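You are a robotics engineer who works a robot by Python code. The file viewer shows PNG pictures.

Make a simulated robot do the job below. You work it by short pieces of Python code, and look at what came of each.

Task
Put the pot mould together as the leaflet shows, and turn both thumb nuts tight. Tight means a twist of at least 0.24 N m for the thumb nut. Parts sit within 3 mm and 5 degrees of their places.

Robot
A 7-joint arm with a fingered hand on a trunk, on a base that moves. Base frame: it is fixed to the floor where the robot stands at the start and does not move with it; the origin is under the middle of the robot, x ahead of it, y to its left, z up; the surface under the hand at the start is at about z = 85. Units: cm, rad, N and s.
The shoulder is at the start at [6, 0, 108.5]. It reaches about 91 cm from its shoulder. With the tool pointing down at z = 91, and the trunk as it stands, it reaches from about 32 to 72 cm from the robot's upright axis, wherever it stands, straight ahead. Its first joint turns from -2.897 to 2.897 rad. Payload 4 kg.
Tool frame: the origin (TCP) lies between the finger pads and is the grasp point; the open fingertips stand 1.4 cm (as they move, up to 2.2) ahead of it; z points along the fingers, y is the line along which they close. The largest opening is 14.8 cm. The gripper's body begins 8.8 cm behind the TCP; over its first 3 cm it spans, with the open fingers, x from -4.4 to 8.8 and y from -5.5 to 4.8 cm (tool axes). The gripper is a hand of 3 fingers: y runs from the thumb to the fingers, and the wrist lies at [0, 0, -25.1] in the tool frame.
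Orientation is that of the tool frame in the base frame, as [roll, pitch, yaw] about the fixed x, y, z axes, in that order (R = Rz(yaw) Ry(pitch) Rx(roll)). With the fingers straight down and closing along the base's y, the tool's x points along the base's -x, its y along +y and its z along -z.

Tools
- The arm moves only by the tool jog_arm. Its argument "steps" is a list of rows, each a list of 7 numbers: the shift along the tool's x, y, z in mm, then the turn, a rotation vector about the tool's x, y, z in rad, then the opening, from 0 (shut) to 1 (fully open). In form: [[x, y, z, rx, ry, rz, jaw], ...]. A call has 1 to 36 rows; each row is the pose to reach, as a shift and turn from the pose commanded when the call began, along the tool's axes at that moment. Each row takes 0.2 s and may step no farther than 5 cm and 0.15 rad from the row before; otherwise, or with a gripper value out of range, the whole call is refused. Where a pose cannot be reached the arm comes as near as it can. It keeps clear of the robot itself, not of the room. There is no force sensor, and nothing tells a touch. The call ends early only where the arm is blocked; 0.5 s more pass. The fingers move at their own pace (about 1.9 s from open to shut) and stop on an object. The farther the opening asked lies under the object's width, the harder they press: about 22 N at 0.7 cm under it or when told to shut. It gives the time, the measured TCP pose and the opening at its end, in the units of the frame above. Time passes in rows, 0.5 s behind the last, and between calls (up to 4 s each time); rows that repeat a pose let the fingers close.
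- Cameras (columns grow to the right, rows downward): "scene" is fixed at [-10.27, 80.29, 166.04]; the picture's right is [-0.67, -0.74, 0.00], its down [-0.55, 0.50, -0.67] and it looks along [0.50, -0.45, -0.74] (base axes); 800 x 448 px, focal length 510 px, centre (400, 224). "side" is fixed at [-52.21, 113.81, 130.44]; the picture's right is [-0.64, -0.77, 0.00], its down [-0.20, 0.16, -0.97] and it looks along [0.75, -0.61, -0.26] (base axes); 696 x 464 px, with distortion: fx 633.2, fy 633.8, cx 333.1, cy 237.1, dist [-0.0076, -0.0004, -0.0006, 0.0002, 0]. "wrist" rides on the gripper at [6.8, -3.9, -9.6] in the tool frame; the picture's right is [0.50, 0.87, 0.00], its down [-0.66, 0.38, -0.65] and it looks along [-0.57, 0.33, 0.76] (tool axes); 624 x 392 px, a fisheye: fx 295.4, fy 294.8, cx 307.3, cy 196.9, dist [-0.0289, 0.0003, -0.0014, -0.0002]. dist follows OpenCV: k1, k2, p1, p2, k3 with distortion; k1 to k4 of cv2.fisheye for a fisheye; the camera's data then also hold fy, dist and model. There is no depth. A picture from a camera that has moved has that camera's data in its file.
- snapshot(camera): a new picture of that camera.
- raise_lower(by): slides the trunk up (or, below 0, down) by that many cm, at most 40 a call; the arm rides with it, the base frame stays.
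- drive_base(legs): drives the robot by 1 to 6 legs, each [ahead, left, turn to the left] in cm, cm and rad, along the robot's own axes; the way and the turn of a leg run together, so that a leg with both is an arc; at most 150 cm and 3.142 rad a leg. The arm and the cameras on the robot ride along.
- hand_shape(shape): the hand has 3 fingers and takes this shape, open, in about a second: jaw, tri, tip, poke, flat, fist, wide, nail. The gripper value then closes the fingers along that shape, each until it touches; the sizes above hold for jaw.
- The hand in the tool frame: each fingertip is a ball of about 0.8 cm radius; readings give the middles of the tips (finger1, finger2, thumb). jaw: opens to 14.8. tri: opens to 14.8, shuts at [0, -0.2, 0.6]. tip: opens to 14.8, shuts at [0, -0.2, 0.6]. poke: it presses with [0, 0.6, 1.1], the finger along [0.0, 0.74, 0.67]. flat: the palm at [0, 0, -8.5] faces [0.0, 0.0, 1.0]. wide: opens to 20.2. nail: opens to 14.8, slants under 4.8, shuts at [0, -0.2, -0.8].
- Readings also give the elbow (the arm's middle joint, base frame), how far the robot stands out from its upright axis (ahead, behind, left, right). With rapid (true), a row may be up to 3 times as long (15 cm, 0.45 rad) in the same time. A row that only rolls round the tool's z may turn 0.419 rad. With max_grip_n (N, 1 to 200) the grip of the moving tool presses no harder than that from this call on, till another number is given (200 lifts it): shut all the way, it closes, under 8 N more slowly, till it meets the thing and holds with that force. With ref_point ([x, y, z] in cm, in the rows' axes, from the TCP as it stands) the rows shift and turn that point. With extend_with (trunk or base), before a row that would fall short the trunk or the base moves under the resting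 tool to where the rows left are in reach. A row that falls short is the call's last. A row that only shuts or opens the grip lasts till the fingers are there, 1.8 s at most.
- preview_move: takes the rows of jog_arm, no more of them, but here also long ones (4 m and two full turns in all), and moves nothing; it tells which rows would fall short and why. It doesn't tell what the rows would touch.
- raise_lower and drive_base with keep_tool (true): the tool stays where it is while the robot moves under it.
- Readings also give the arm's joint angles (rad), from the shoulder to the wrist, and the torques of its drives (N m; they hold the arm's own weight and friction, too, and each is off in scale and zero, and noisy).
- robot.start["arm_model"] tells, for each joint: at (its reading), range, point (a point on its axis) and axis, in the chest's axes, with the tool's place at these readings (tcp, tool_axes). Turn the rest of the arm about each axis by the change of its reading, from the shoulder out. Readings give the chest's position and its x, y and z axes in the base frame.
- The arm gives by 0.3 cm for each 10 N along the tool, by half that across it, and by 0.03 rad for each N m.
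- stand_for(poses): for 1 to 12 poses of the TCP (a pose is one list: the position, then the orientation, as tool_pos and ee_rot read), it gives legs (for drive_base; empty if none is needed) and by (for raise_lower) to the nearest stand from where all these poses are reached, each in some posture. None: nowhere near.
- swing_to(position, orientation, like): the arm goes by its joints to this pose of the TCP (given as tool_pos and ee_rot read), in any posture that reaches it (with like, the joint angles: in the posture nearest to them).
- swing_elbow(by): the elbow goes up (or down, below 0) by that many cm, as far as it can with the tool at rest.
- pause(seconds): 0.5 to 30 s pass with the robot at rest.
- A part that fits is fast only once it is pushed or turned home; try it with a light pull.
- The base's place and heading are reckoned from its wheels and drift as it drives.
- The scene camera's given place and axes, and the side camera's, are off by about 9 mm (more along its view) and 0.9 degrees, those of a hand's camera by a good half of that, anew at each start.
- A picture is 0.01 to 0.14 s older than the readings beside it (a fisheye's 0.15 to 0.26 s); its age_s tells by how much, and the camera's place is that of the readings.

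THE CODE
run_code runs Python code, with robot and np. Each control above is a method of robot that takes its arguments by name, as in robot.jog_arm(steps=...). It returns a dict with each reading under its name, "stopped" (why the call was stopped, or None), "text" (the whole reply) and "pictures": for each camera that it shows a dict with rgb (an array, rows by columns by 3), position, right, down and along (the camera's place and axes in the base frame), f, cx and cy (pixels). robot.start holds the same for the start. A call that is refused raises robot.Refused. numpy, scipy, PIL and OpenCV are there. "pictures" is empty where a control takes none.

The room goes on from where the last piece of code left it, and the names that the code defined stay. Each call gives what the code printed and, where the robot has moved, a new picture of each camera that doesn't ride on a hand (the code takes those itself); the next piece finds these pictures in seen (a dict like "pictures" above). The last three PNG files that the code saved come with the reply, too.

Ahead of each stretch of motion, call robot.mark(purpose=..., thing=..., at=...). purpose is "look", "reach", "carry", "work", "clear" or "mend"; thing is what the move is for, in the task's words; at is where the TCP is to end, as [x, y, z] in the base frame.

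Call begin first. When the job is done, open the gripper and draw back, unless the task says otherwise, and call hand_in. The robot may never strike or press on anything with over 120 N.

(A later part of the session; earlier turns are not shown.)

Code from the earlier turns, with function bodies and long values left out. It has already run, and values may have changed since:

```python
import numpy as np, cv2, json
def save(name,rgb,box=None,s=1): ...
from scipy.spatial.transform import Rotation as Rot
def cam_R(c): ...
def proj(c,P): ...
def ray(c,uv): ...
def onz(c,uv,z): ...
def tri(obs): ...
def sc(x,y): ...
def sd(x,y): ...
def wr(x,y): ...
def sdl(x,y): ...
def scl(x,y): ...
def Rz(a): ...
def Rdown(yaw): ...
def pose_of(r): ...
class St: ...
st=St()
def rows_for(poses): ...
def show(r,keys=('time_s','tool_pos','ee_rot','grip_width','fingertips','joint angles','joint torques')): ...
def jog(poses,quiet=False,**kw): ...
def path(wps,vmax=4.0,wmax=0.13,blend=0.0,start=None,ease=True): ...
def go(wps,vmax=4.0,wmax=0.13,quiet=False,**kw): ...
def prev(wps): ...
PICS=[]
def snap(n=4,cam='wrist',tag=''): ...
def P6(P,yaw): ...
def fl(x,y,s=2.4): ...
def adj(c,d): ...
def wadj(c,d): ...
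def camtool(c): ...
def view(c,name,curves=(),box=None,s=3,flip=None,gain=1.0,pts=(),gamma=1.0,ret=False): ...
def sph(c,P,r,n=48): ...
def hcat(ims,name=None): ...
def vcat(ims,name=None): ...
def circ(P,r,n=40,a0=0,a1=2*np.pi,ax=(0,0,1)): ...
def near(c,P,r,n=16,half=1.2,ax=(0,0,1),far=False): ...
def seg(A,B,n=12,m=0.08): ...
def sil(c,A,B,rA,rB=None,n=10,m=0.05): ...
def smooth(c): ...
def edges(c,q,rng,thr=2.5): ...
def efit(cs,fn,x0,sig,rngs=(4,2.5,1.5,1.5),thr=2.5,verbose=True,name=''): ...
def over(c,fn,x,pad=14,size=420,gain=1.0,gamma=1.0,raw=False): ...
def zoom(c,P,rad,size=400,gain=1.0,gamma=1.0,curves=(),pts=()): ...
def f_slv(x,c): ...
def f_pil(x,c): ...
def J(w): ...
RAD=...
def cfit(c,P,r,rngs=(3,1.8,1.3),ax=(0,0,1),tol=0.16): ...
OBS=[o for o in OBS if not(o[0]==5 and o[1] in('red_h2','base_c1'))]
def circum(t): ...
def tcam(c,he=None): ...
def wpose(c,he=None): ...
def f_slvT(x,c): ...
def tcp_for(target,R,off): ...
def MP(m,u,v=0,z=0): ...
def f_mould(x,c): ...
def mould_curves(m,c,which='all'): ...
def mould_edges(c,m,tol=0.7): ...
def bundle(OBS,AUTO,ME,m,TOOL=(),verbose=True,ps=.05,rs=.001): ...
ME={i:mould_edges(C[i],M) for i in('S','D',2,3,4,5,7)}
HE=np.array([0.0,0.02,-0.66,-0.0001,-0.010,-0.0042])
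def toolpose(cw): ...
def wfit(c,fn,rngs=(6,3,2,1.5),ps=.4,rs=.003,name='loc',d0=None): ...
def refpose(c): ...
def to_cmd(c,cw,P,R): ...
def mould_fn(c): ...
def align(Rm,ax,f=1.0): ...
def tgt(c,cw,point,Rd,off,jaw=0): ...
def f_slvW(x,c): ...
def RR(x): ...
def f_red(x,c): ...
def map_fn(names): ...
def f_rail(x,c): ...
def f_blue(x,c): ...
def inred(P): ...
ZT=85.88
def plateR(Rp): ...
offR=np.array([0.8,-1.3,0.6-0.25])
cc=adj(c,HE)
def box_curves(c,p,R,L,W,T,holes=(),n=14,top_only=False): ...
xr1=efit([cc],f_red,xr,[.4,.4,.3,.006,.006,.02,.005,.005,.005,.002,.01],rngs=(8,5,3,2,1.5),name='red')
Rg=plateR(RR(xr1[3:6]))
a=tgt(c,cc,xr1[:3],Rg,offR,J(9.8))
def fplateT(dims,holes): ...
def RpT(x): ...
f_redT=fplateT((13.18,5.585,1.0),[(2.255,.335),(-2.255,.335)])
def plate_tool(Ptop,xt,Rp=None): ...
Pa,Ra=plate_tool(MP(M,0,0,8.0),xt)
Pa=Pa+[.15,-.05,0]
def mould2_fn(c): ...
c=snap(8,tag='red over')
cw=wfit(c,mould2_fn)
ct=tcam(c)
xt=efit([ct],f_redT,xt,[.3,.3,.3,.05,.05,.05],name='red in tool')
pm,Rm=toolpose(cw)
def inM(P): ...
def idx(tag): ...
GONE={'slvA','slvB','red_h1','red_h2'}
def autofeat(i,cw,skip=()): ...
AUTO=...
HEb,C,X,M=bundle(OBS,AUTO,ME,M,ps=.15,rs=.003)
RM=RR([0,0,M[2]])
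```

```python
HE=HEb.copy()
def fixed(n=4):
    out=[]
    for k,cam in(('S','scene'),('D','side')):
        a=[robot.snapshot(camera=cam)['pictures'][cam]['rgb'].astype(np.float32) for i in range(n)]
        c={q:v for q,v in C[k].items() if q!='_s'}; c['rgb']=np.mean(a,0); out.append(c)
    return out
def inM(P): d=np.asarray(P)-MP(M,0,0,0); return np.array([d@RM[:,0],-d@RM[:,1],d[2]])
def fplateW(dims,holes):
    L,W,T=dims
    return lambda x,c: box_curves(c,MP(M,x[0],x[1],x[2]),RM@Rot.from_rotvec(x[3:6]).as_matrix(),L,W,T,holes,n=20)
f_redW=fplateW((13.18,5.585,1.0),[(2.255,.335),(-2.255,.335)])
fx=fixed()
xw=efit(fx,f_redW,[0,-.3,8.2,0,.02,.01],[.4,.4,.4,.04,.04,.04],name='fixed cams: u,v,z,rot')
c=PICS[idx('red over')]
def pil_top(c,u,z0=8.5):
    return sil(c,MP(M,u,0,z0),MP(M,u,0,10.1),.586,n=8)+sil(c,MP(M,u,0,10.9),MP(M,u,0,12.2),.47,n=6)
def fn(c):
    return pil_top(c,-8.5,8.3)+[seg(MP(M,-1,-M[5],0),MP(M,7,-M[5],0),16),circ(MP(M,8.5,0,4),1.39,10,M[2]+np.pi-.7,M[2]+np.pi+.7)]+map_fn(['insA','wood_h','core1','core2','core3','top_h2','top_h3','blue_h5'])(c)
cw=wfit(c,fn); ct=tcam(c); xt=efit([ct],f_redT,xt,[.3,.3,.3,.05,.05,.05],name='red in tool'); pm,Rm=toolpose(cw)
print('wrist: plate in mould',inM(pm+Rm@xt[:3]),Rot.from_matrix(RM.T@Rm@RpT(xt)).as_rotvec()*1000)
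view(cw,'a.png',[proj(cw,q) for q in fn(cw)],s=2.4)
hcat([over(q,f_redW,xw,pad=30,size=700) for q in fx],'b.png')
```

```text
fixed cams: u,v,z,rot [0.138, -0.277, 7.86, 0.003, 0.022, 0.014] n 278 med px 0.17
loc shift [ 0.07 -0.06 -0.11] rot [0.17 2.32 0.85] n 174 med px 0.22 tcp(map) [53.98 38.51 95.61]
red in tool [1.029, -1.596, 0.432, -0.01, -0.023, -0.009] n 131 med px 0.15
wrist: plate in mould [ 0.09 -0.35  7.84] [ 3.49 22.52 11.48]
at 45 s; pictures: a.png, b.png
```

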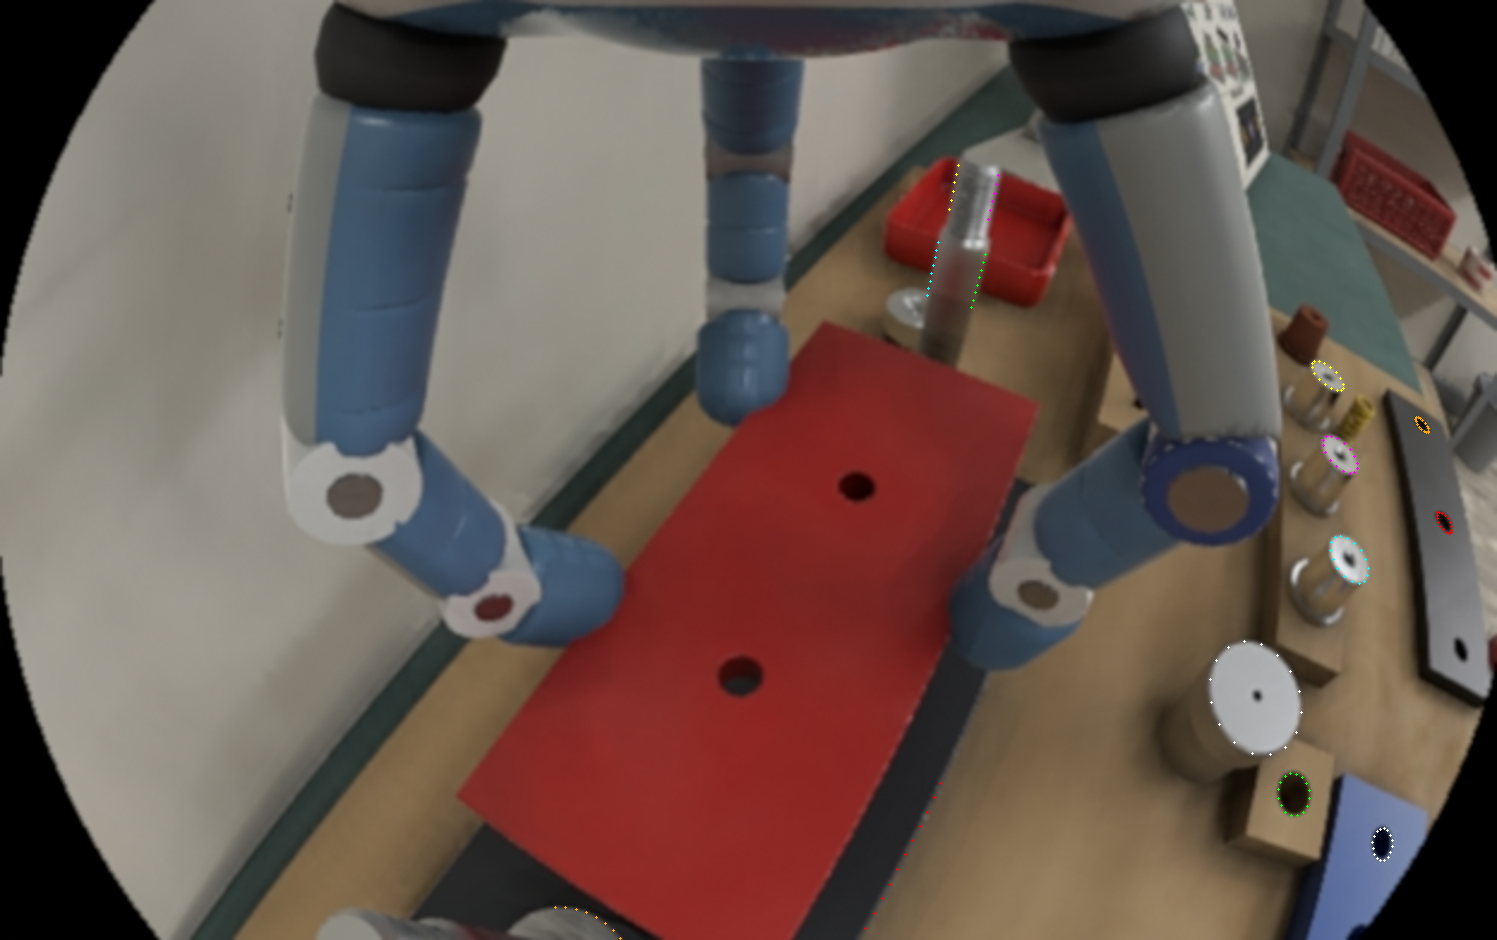

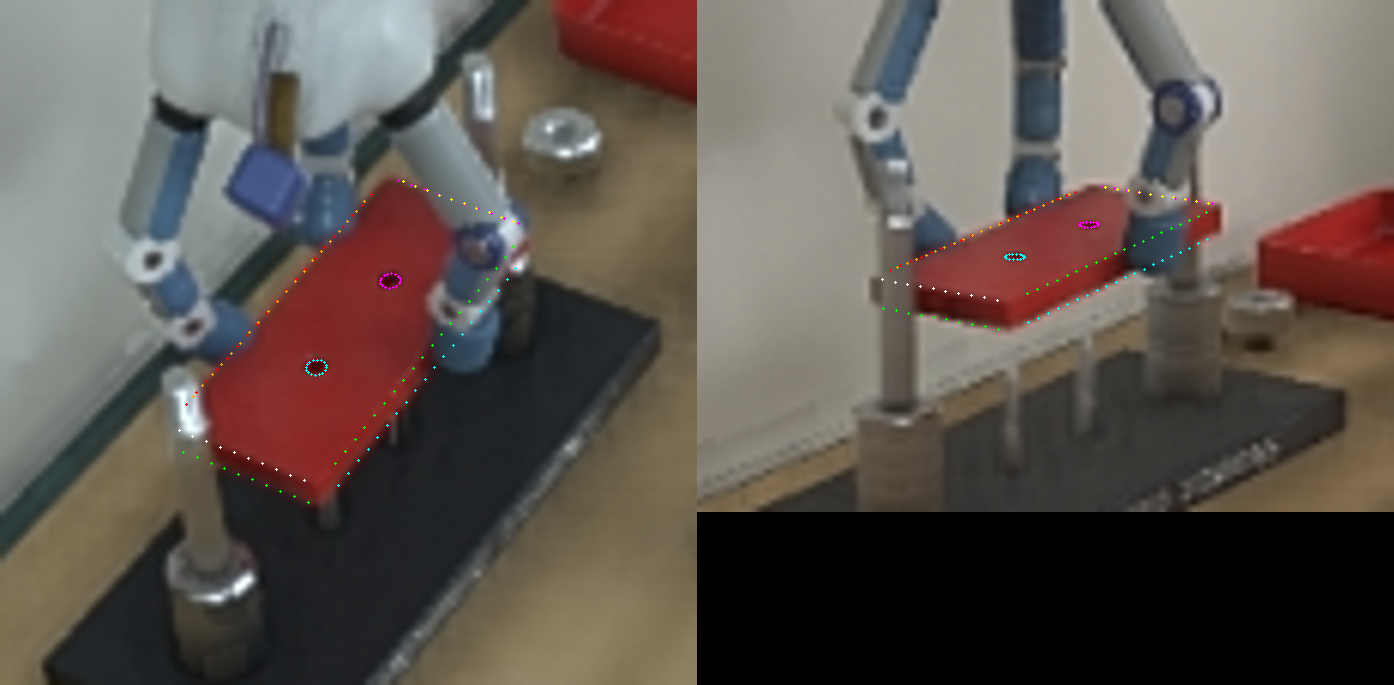

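```python
def plate_cmd(c,cw,xt,u,v,z,jaw=0,Rp=None):
    P,R=plate_tool(MP(M,u,v,z),xt,Rp); P,R=to_cmd(c,cw,P,R); return (P,R,jaw)
go([plate_cmd(c,cw,xt,-0.02,-0.03,5.45)],vmax=1.2)
def report(c,cw,xt):
    pm,Rm=toolpose(cw); a=inM(pm+Rm@xt[:3]); b=Rot.from_matrix(RM.T@Rm@RpT(xt)).as_rotvec(); print('wrist: plate in mould',a,b*1000); return np.concatenate([a,b])
c=snap(8,tag='red low')
def fn(c):
    return pil_top(c,-8.5,6)+[seg(MP(M,-1,-M[5],0),MP(M,6,-M[5],0),16)]+map_fn(['insA','wood_h','core1','core2','core3','top_h2','top_h3'])(c)
cw=wfit(c,fn); ct=tcam(c); xt=efit([ct],f_redT,xt,[.3,.3,.3,.05,.05,.05],name='red in tool'); e1=report(c,cw,xt)
fx=fixed(); e2=efit(fx,f_redW,e1,[.4,.4,.4,.04,.04,.04],name='fixed cams: u,v,z,rot')
view(cw,'a.png',[proj(cw,q) for q in fn(cw)],s=2.0)
hcat([over(q,f_redW,e2,pad=30,size=700) for q in fx],'b.png')
```

```text
{'time_s': 45.8, 'tool_pos': [54.37, 38.49, 93.21], 'ee_rot': [-3.136, -0.017, 1.89], 'grip_width': 6.71, 'fingertips': [[3.24, 1.75, 0.49], [-2.55, 1.81, 0.38], [-0.03, -4.83, 0.59]], 'joint angles': [-0.333, 0.927, -0.805, 1.255, 0.674, 1.236, -0.459], 'joint torques': [0.03, -18.0, -5.0, -5.19, 0.09, 0.07, 0.03]} 
loc shift [-0.09 -0.03  0.11] rot [ 0.36 -1.16  3.97] n 153 med px 0.22 tcp(map) [54.2  38.57 93.39]
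red in tool [1.033, -1.596, 0.427, -0.007, -0.023, -0.009] n 130 med px 0.14
wrist: plate in mould [ 0.1  -0.11  5.63] [-2.22  5.82  3.39]
fixed cams: u,v,z,rot [0.055, 0.013, 5.49, -0.005, 0.006, 0.002] n 274 med px 0.19
at 46 s; pictures: scene, side, a.png, b.png
```

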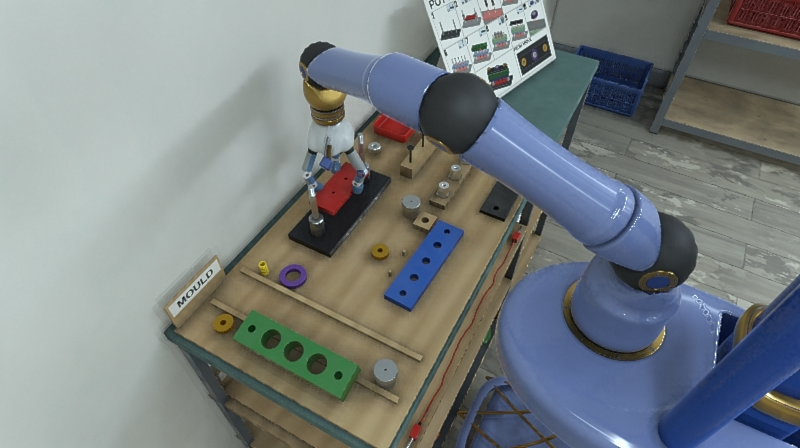

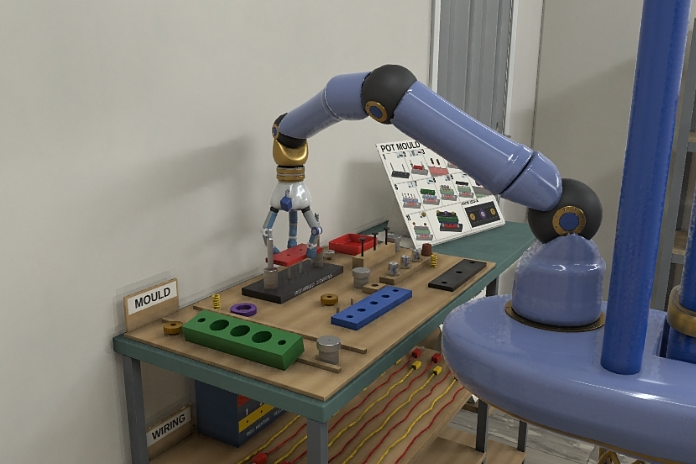

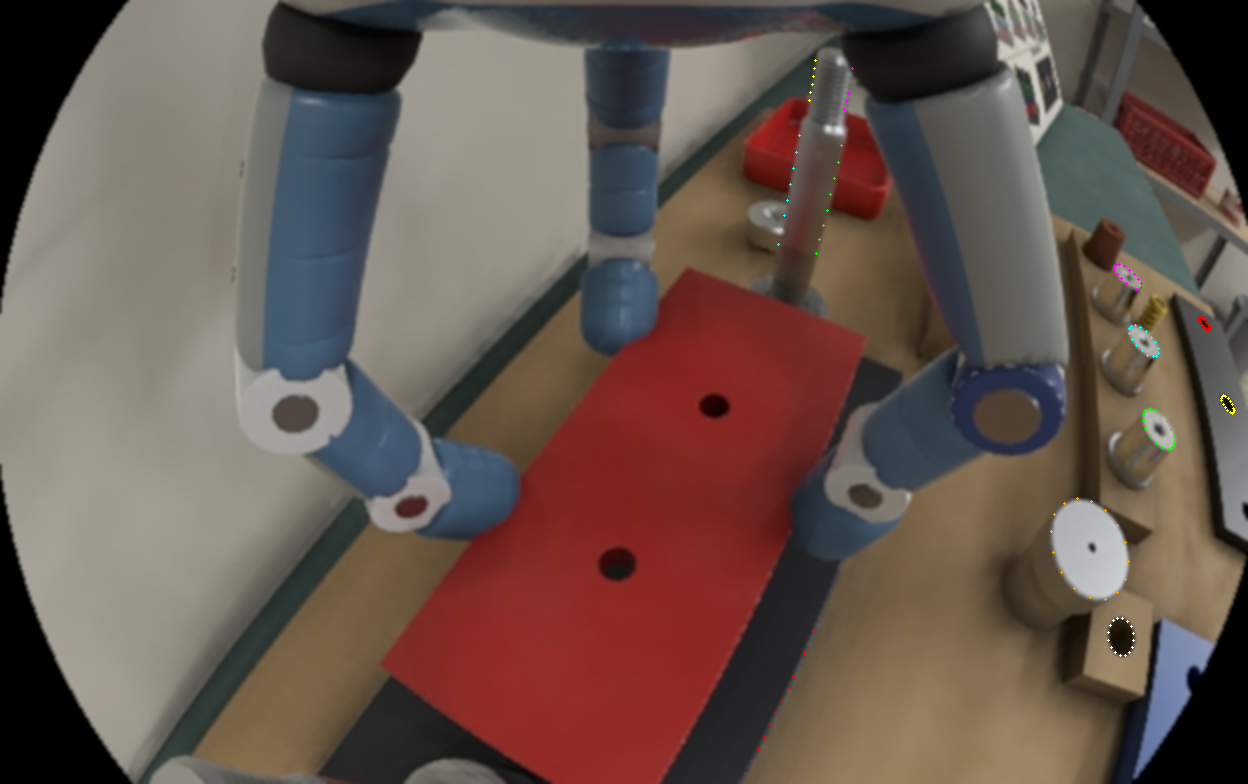

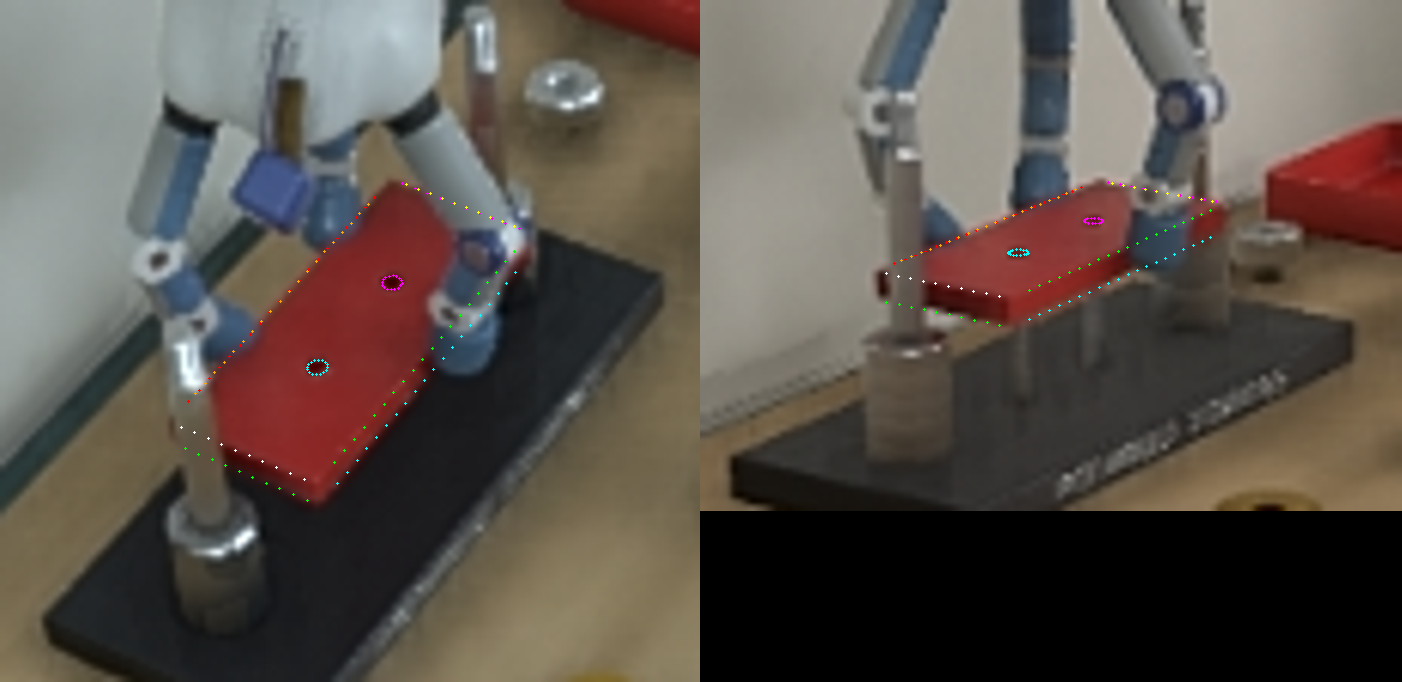

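```python
def shiftM(du,dv,dz): return RM@np.array([du,-dv,dz])
e=(e1+e2)/2
p1=st.p+shiftM(-e[0],-e[1],-0.45); R1=RM@Rot.from_rotvec(-e[3:]*0.7).as_matrix()@RM.T@st.R
jog([(p1,R1,0)]+path([(p1+[0,0,-1.7],R1,0)],vmax=0.45,start=(p1,R1,0),ease=False))
c=snap(4,tag='red on'); ct=tcam(c); xt2=efit([ct],f_redT,xt,[.3,.3,.3,.05,.05,.05],name='red in tool')
fx=fixed(2); e2=efit(fx,f_redW,[0,0,3.4,0,0,0],[.4,.4,.4,.04,.04,.04],name='fixed cams: u,v,z,rot')
view(ct,'a.png',[proj(ct,q) for q in f_redT(xt2,ct)],s=2.0)
```

```text
{'time_s': 47.1, 'tool_pos': [54.56, 38.58, 91.07], 'ee_rot': [-3.129, -0.023, 1.892], 'grip_width': 6.72, 'fingertips': [[3.24, 1.75, 0.49], [-2.49, 1.73, 0.41], [-0.03, -4.83, 0.59]], 'joint angles': [-0.318, 0.956, -0.78, 1.265, 0.689, 1.203, -0.471], 'joint torques': [0.03, -18.3, -4.94, -5.32, 0.11, -0.15, 0.03]} 
red in tool [1.037, -1.602, 0.423, -0.021, -0.027, -0.008] n 133 med px 0.19
fixed cams: u,v,z,rot [-0.048, 0.034, 3.37, -0.001, -0.001, 0.002] n 269 med px 0.28
at 47 s; pictures: scene, side, a.png
```

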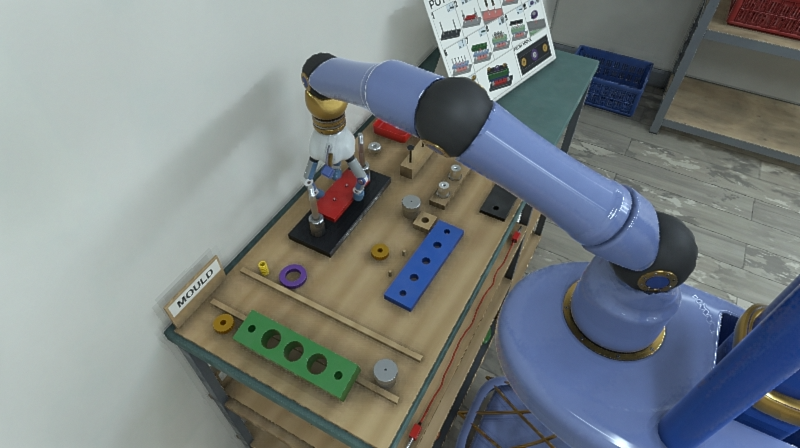

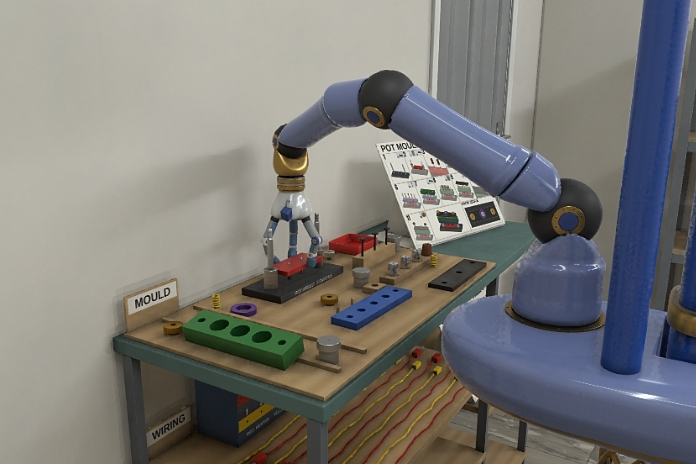

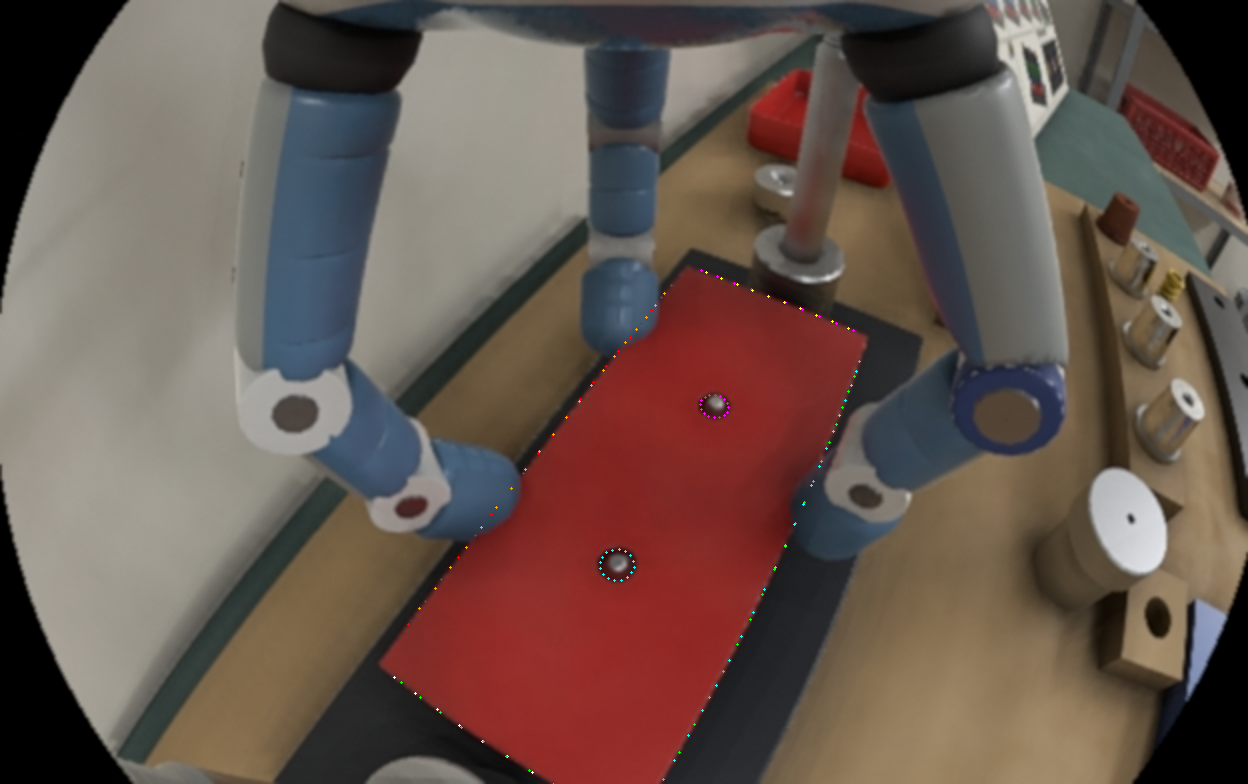

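```python
go([(st.p+[0,0,-2.3],st.R,0)],vmax=0.8)
fx=fixed(2); e2=efit(fx,f_redW,[0,0,1.1,0,0,0],[.4,.4,.4,.04,.04,.04],name='fixed cams: u,v,z,rot')
print('wall foot',[inM(onz(C[7],fl(*q),85.3)) for q in((900,597),(1200,598),(330,530))])
print('bush',inM(X['bush']),'sprB',inM(X['sprB']),'sprA',inM(X['sprA']),'nutB',inM(X['nutB']),'ring',inM(X['ring']))
def f_spr(x,c):
    T=x[:3]; B=np.array([x[0],x[1],x[5]])
    return [circ(T,x[4],12),near(c,T,x[3],10,1.4,far=True),near(c,B,x[3],8,1.1)]+sil(c,B,T,x[3],n=14)
csB=[C[idx('slvB pre')],C[idx('red grip')],C[7],C[idx('slvB over')]]
xsB=efit(csB[:2]+[C['S'],C['D']],f_spr,[*X['sprB'],.62,.38,ZT],[.2,.2,.2,.1,.1,.1],rngs=(3,2,1.5),name='sprB')
xsA=efit([C[5],C[0],C['S'],C['D']],f_spr,[*X['sprA'],.62,.38,ZT],[.2,.2,.2,.1,.1,.1],rngs=(3,2,1.5),name='sprA')
vcat([hcat([over(q,f_spr,xsB,pad=8,size=380) for q in csB[:2]+[C['S'],C['D']]]),hcat([over(q,f_spr,xsA,pad=8,size=380) for q in [C[5],C[0],C['S'],C['D']]])],'a.png')
```

```text
{'time_s': 48.2, 'tool_pos': [54.42, 38.48, 88.88], 'ee_rot': [-3.133, -0.025, 1.89], 'grip_width': 6.76, 'fingertips': [[3.24, 1.75, 0.49], [-2.36, 1.68, 0.35], [-0.03, -4.83, 0.59]], 'joint angles': [-0.311, 0.983, -0.757, 1.283, 0.702, 1.155, -0.48], 'joint torques': [-0.17, -15.65, -3.81, -3.69, 0.06, 0.19, 0.06]} 
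fixed cams: u,v,z,rot [0.006, 0.036, 1.134, -0.022, 0.002, -0.002] n 267 med px 0.29
wall foot [array([-15.24,  11.48,  -2.06]), array([-35.08,  12.29,  -2.06]), array([20.96, 11.52, -2.06])]
bush [-18.85   3.51   0.45] sprB [20.64  3.95  1.36] sprA [-26.65 -20.77   1.32] nutB [33.3   2.61  0.11] ring [19.06 -1.42 -0.51]
sprB [49.467, 59.909, 88.654, 0.696, 0.416, 86.036] n 230 med px 0.32
sprA [41.377, 7.12, 88.745, 0.72, 0.387, 86.109] n 230 med px 0.28
at 48 s; pictures: scene, side, a.png
```

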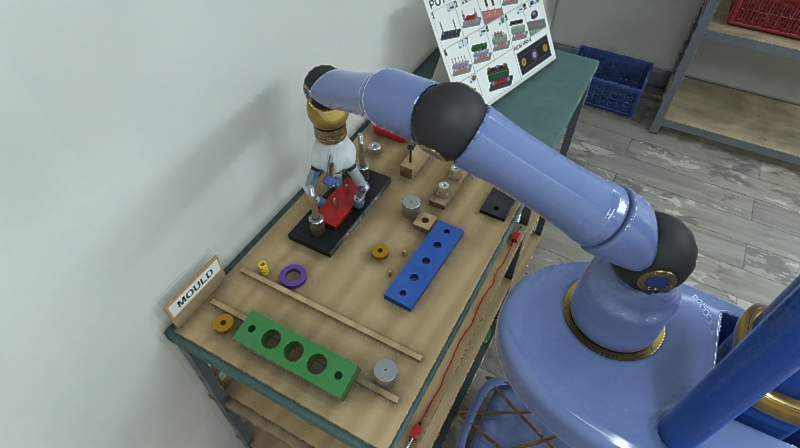

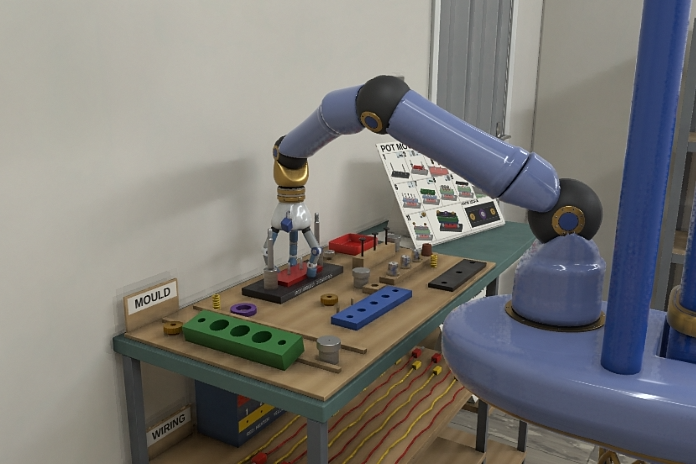

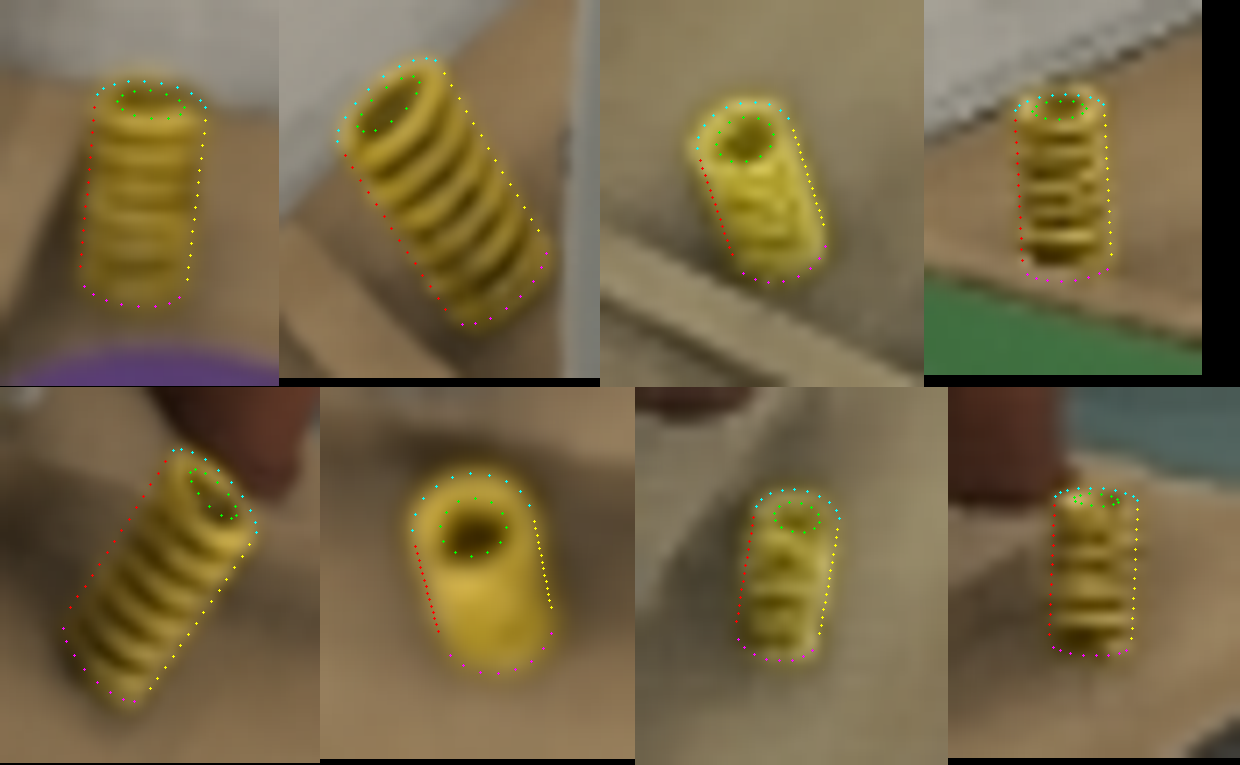

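```python
YP=M[2]-np.pi      # yaw with the thumb on the near side
robot.mark(purpose='clear',thing='red ejector plate',at=[float(v) for v in st.p+[0,0,13]])
p0=st.p.copy(); R0=st.R.copy(); Rs=Rdown(YP)
ps=[(p0,R0,J(9.0))]+path([(p0+[0,0,5],R0,J(9.0)),(p0+[0,0,13],Rs,J(7.0))],vmax=3.5,start=(p0,R0,J(9.0)))
jog(ps,quiet=True)
SPR=dict(B=np.array([49.47,59.91,88.7]),A=np.array([41.38,7.12,88.7]))
robot.mark(purpose='reach',thing='first spring',at=[49.5,59.9,88.55])
go([(MP(M,9,2,15.5),Rs,J(5.0)),(MP(M,19,3.6,12),Rs,J(4.2)),(SPR['B']+[.1,-.05,3.6],Rs,J(4.0))])
c=snap(6,tag='sprB pre'); cc=adj(c,HE)
def f_sprW(x,c): return f_spr([x[0],x[1],x[2],.72,.40,x[2]-2.8],c)
xb=efit([cc],f_sprW,SPR['B'],[.4,.4,.12],rngs=(6,4,2,1.5),name='sprB')
view(cc,'a.png',[proj(cc,q) for q in f_sprW(xb,cc)],s=2.4)
over(cc,f_sprW,xb,size=600).save('b.png')
```

```text
{'time_s': 53.0, 'tool_pos': [49.63, 59.8, 92.21], 'ee_rot': [-3.136, 0.001, 1.896], 'grip_width': 4.13, 'fingertips': [[2.4, 1.45, 0.57], [-2.43, 1.36, 0.59], [0.0, -2.82, 0.61]], 'joint angles': [-0.579, 1.082, -0.761, 0.929, 0.675, 1.342, -0.002], 'joint torques': [-0.21, -19.18, -4.15, -4.8, 0.06, -0.01, 0.0]} 
sprB [49.428, 59.941, 88.661] n 50 med px 0.26
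at 53 s; pictures: scene, side, a.png, b.png
```

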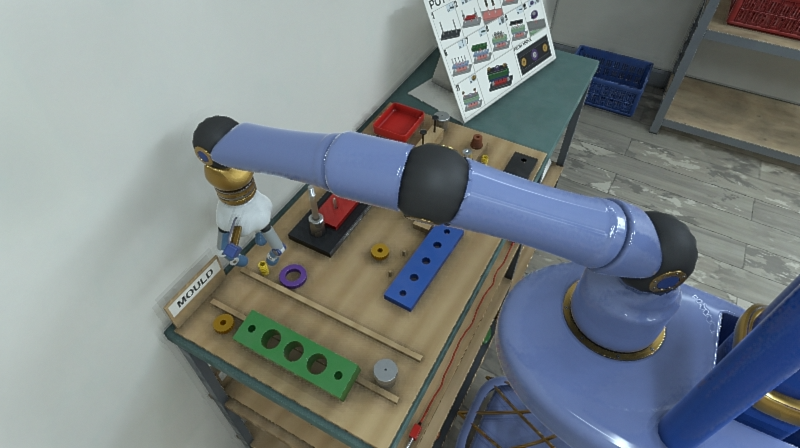

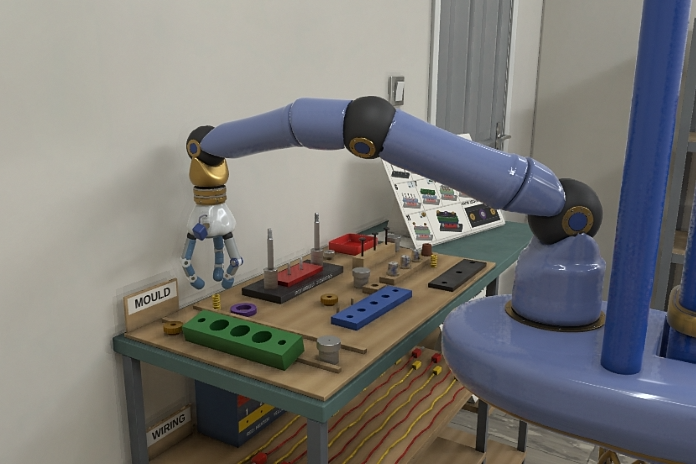

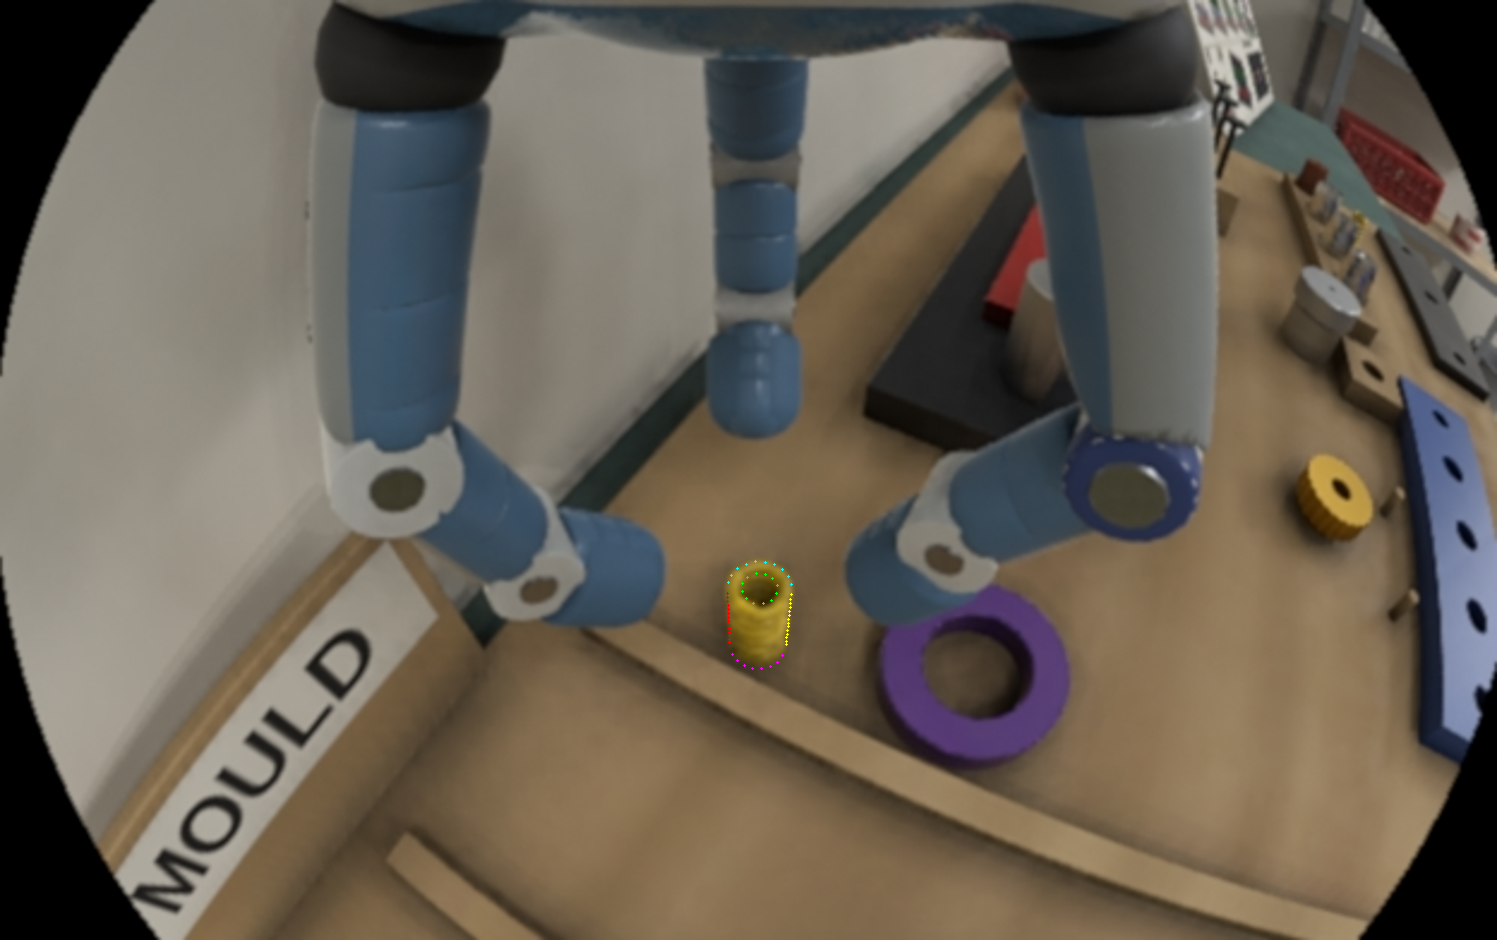

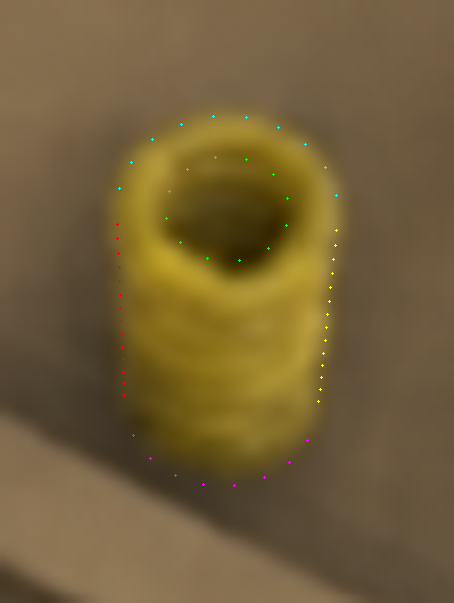

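```python
CC=np.array([0.0,0.05])
a=tgt(c,cc,xb,Rs,[*CC,-0.25],J(3.2))
jog(path([a],vmax=1.4))
def f_sprT(x,c):
    ax=np.array([x[3],x[4],1.]); ax/=np.linalg.norm(ax); T=x[:3]; B=T+ax*2.72
    return [circ(T,.42,12,ax=ax),near(c,T,.72,12,1.4,far=True,ax=ax),near(c,B,.72,12,1.2,ax=ax)]+sil(c,B,T,.73,n=14)
c=snap(5,tag='sprB at'); ct=tcam(c); xt=efit([ct],f_sprT,[0,0,-.25,0,0],[.3,.3,.1,.004,.004],rngs=(6,3,2,1.5),name='in tool')
i1=view(ct,None,[proj(ct,q) for q in f_sprT(xt,ct)],(232,130,392,290),4.5,ret=True)
d=np.array([xt[0]-CC[0],xt[1]-CC[1],0]); assert np.linalg.norm(d)<0.4
P=st.p+st.R@d*(np.linalg.norm(d)>0.06)
jog([(P,st.R,J(2.6)),(P,st.R,0.0)],max_grip_n=8)
c=snap(5,tag='sprB grip'); ct=tcam(c); xt=efit([ct],f_sprT,[*CC,xt[2],0,0],[.3,.3,.1,.05,.05],rngs=(4,3,2,1.5),name='in tool')
hcat([i1,view(ct,None,[proj(ct,q) for q in f_sprT(xt,ct)],(232,130,392,290),4.5,ret=True)],'a.png')
```

```text
{'time_s': 54.2, 'tool_pos': [49.3, 59.78, 88.46], 'ee_rot': [-3.136, 0.001, 1.898], 'grip_width': 3.15, 'fingertips': [[2.04, 1.18, 0.56], [-2.01, 1.21, 0.6], [0.02, -2.4, 0.67]], 'joint angles': [-0.602, 1.127, -0.773, 0.99, 0.721, 1.265, -0.035], 'joint torques': [0.28, -19.29, -4.25, -4.56, 0.07, -0.03, 0.02]} 
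in tool [-0.042, 0.232, -0.12, -0.0, -0.002] n 60 med px 0.30
{'time_s': 55.7, 'tool_pos': [49.62, 59.8, 88.41], 'ee_rot': [-3.136, 0.001, 1.896], 'grip_width': 1.15, 'fingertips': [[1.13, 0.68, 0.52], [-1.07, 0.7, 0.48], [0.04, -1.25, 0.6]], 'joint angles': [-0.597, 1.133, -0.771, 0.981, 0.723, 1.267, -0.033], 'joint torques': [-0.19, -18.65, -4.3, -4.68, 0.07, 0.06, 0.05]} 
in tool [0.061, 0.103, -0.2, -0.039, -0.009] n 39 med px 0.38
at 56 s; pictures: scene, side, a.png
```

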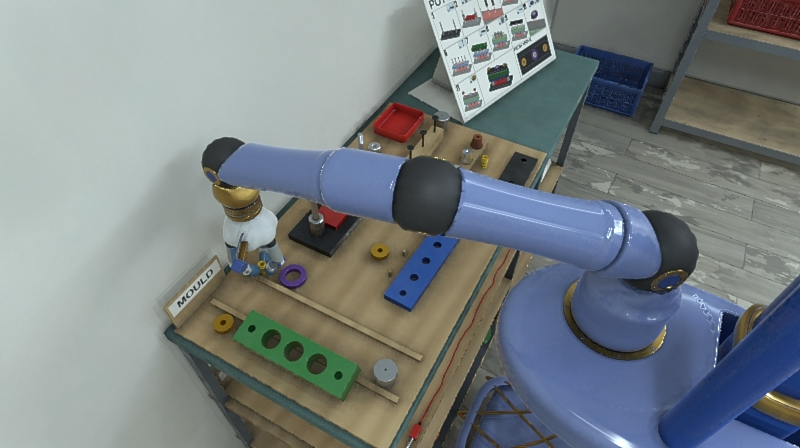

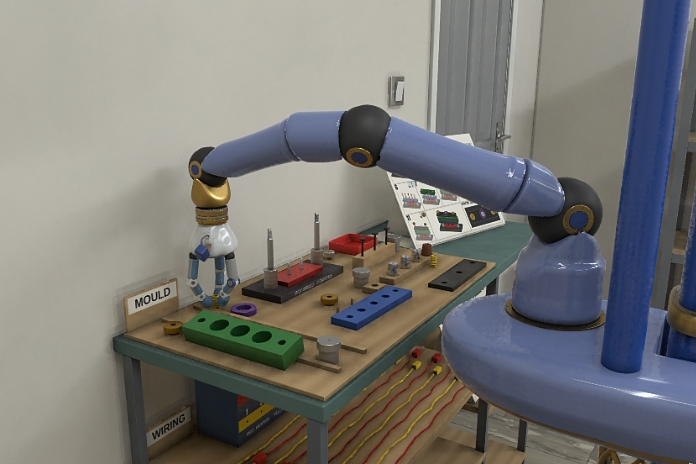

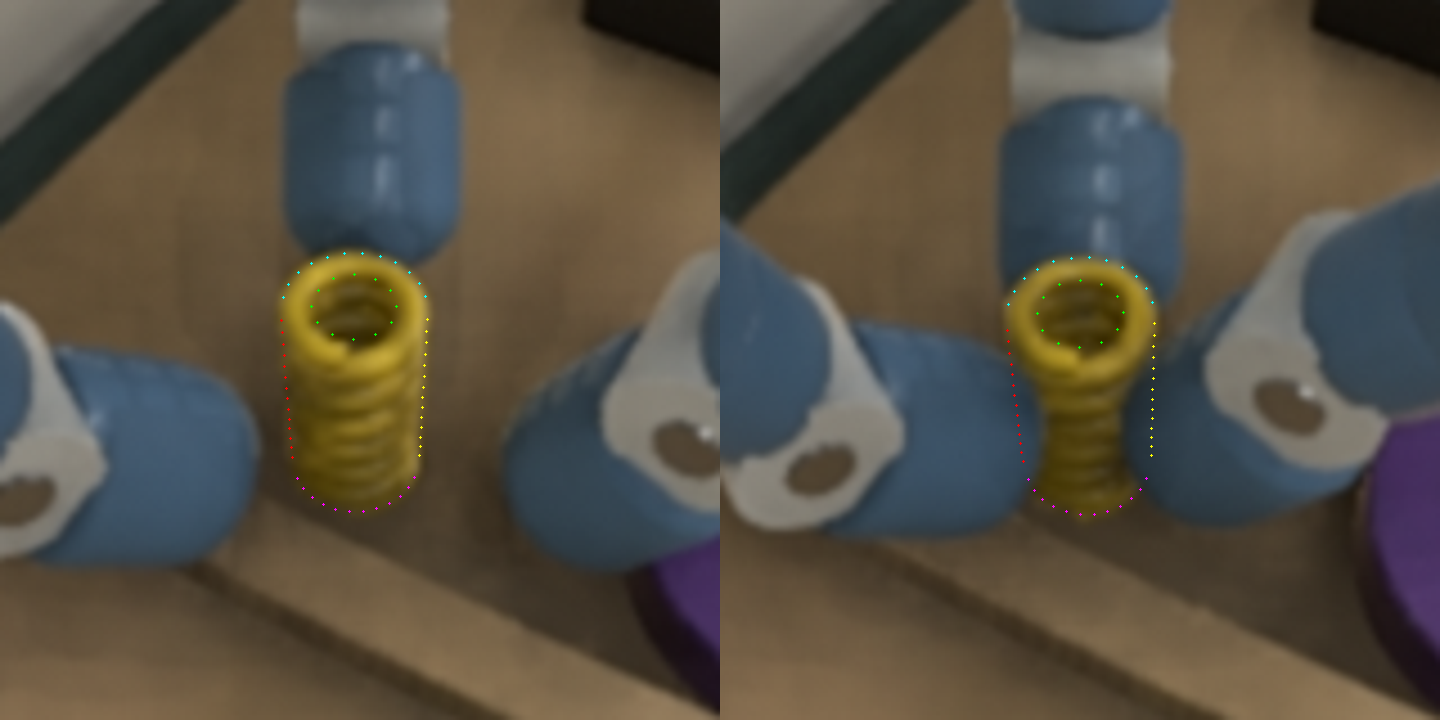

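```python
robot.mark(purpose='carry',thing='first spring',at=[float(v) for v in MP(M,2.25,0,3.7)])
BIAS=np.array([0.1,0.0,0.0])
go([(st.p+[0,0,4],Rs,0),(MP(M,18,3.2,12.5),Rs,0),(MP(M,12,1.8,16.6),Rs,0),(MP(M,5.5,.4,16.6),Rs,0),(MP(M,2.25,0,13.5)+BIAS,Rs,0),(MP(M,2.25,0,8.8)+BIAS,Rs,0)],vmax=3.2)
def red_curves(c):
    return box_curves(c,MP(M,0,0,1.0),RM,13.18,5.585,1.0,(),n=20)
def fn(c): return red_curves(c)+mould_curves(M,c)[2:]+[circ(MP(M,-8.5,0,4.0),1.39,20)]+map_fn(['insA','wood_h','core1','core2','core3'])(c)
c=snap(6,tag='sprB over'); cw=wfit(c,fn); ct=tcam(c); xt=efit([ct],f_sprT,xt,[.3,.3,.1,.05,.05],name='in tool')
pm,Rm=toolpose(cw); ax=np.array([xt[3],xt[4],1]); offB=xt[:3]+2.75*ax
print('bottom',inM(pm+Rm@offB),'axis',RM.T@Rm@ax*1000)
def pin_curves(c,u,z0=1.2): return sil(c,MP(M,u,0,z0),MP(M,u,0,3.2),.3,n=8)
view(cw,'a.png',[proj(cw,q) for q in fn(cw)+pin_curves(cw,2.25)+pin_curves(cw,-2.25)]+[proj(ct,q) for q in f_sprT(xt,ct)],(170,110,500,392),4.5,pts=[proj(cw,MP(M,u,0,3.7)) for u in(2.25,-2.25)])
```

```text
{'time_s': 58.7, 'tool_pos': [51.92, 41.13, 95.9], 'ee_rot': [-3.136, 0.001, 1.898], 'grip_width': 1.14, 'fingertips': [[1.15, 0.71, 0.52], [-1.07, 0.7, 0.48], [0.04, -1.25, 0.6]], 'joint angles': [-0.447, 0.859, -0.85, 1.321, 0.641, 1.246, -0.41], 'joint torques': [-0.46, -16.55, -4.75, -4.85, -0.02, -0.01, 0.1]} 
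loc shift [0.15 0.01 0.06] rot [ 0.48  3.1  -0.28] n 223 med px 0.27 tcp(map) [51.96 41.19 96.15]
in tool [0.096, 0.093, -0.305, -0.031, -0.003] n 40 med px 0.21
bottom [2.26 0.27 6.35] axis [ -32.47    9.05 -999.92]
at 59 s; pictures: scene, side, a.png
```

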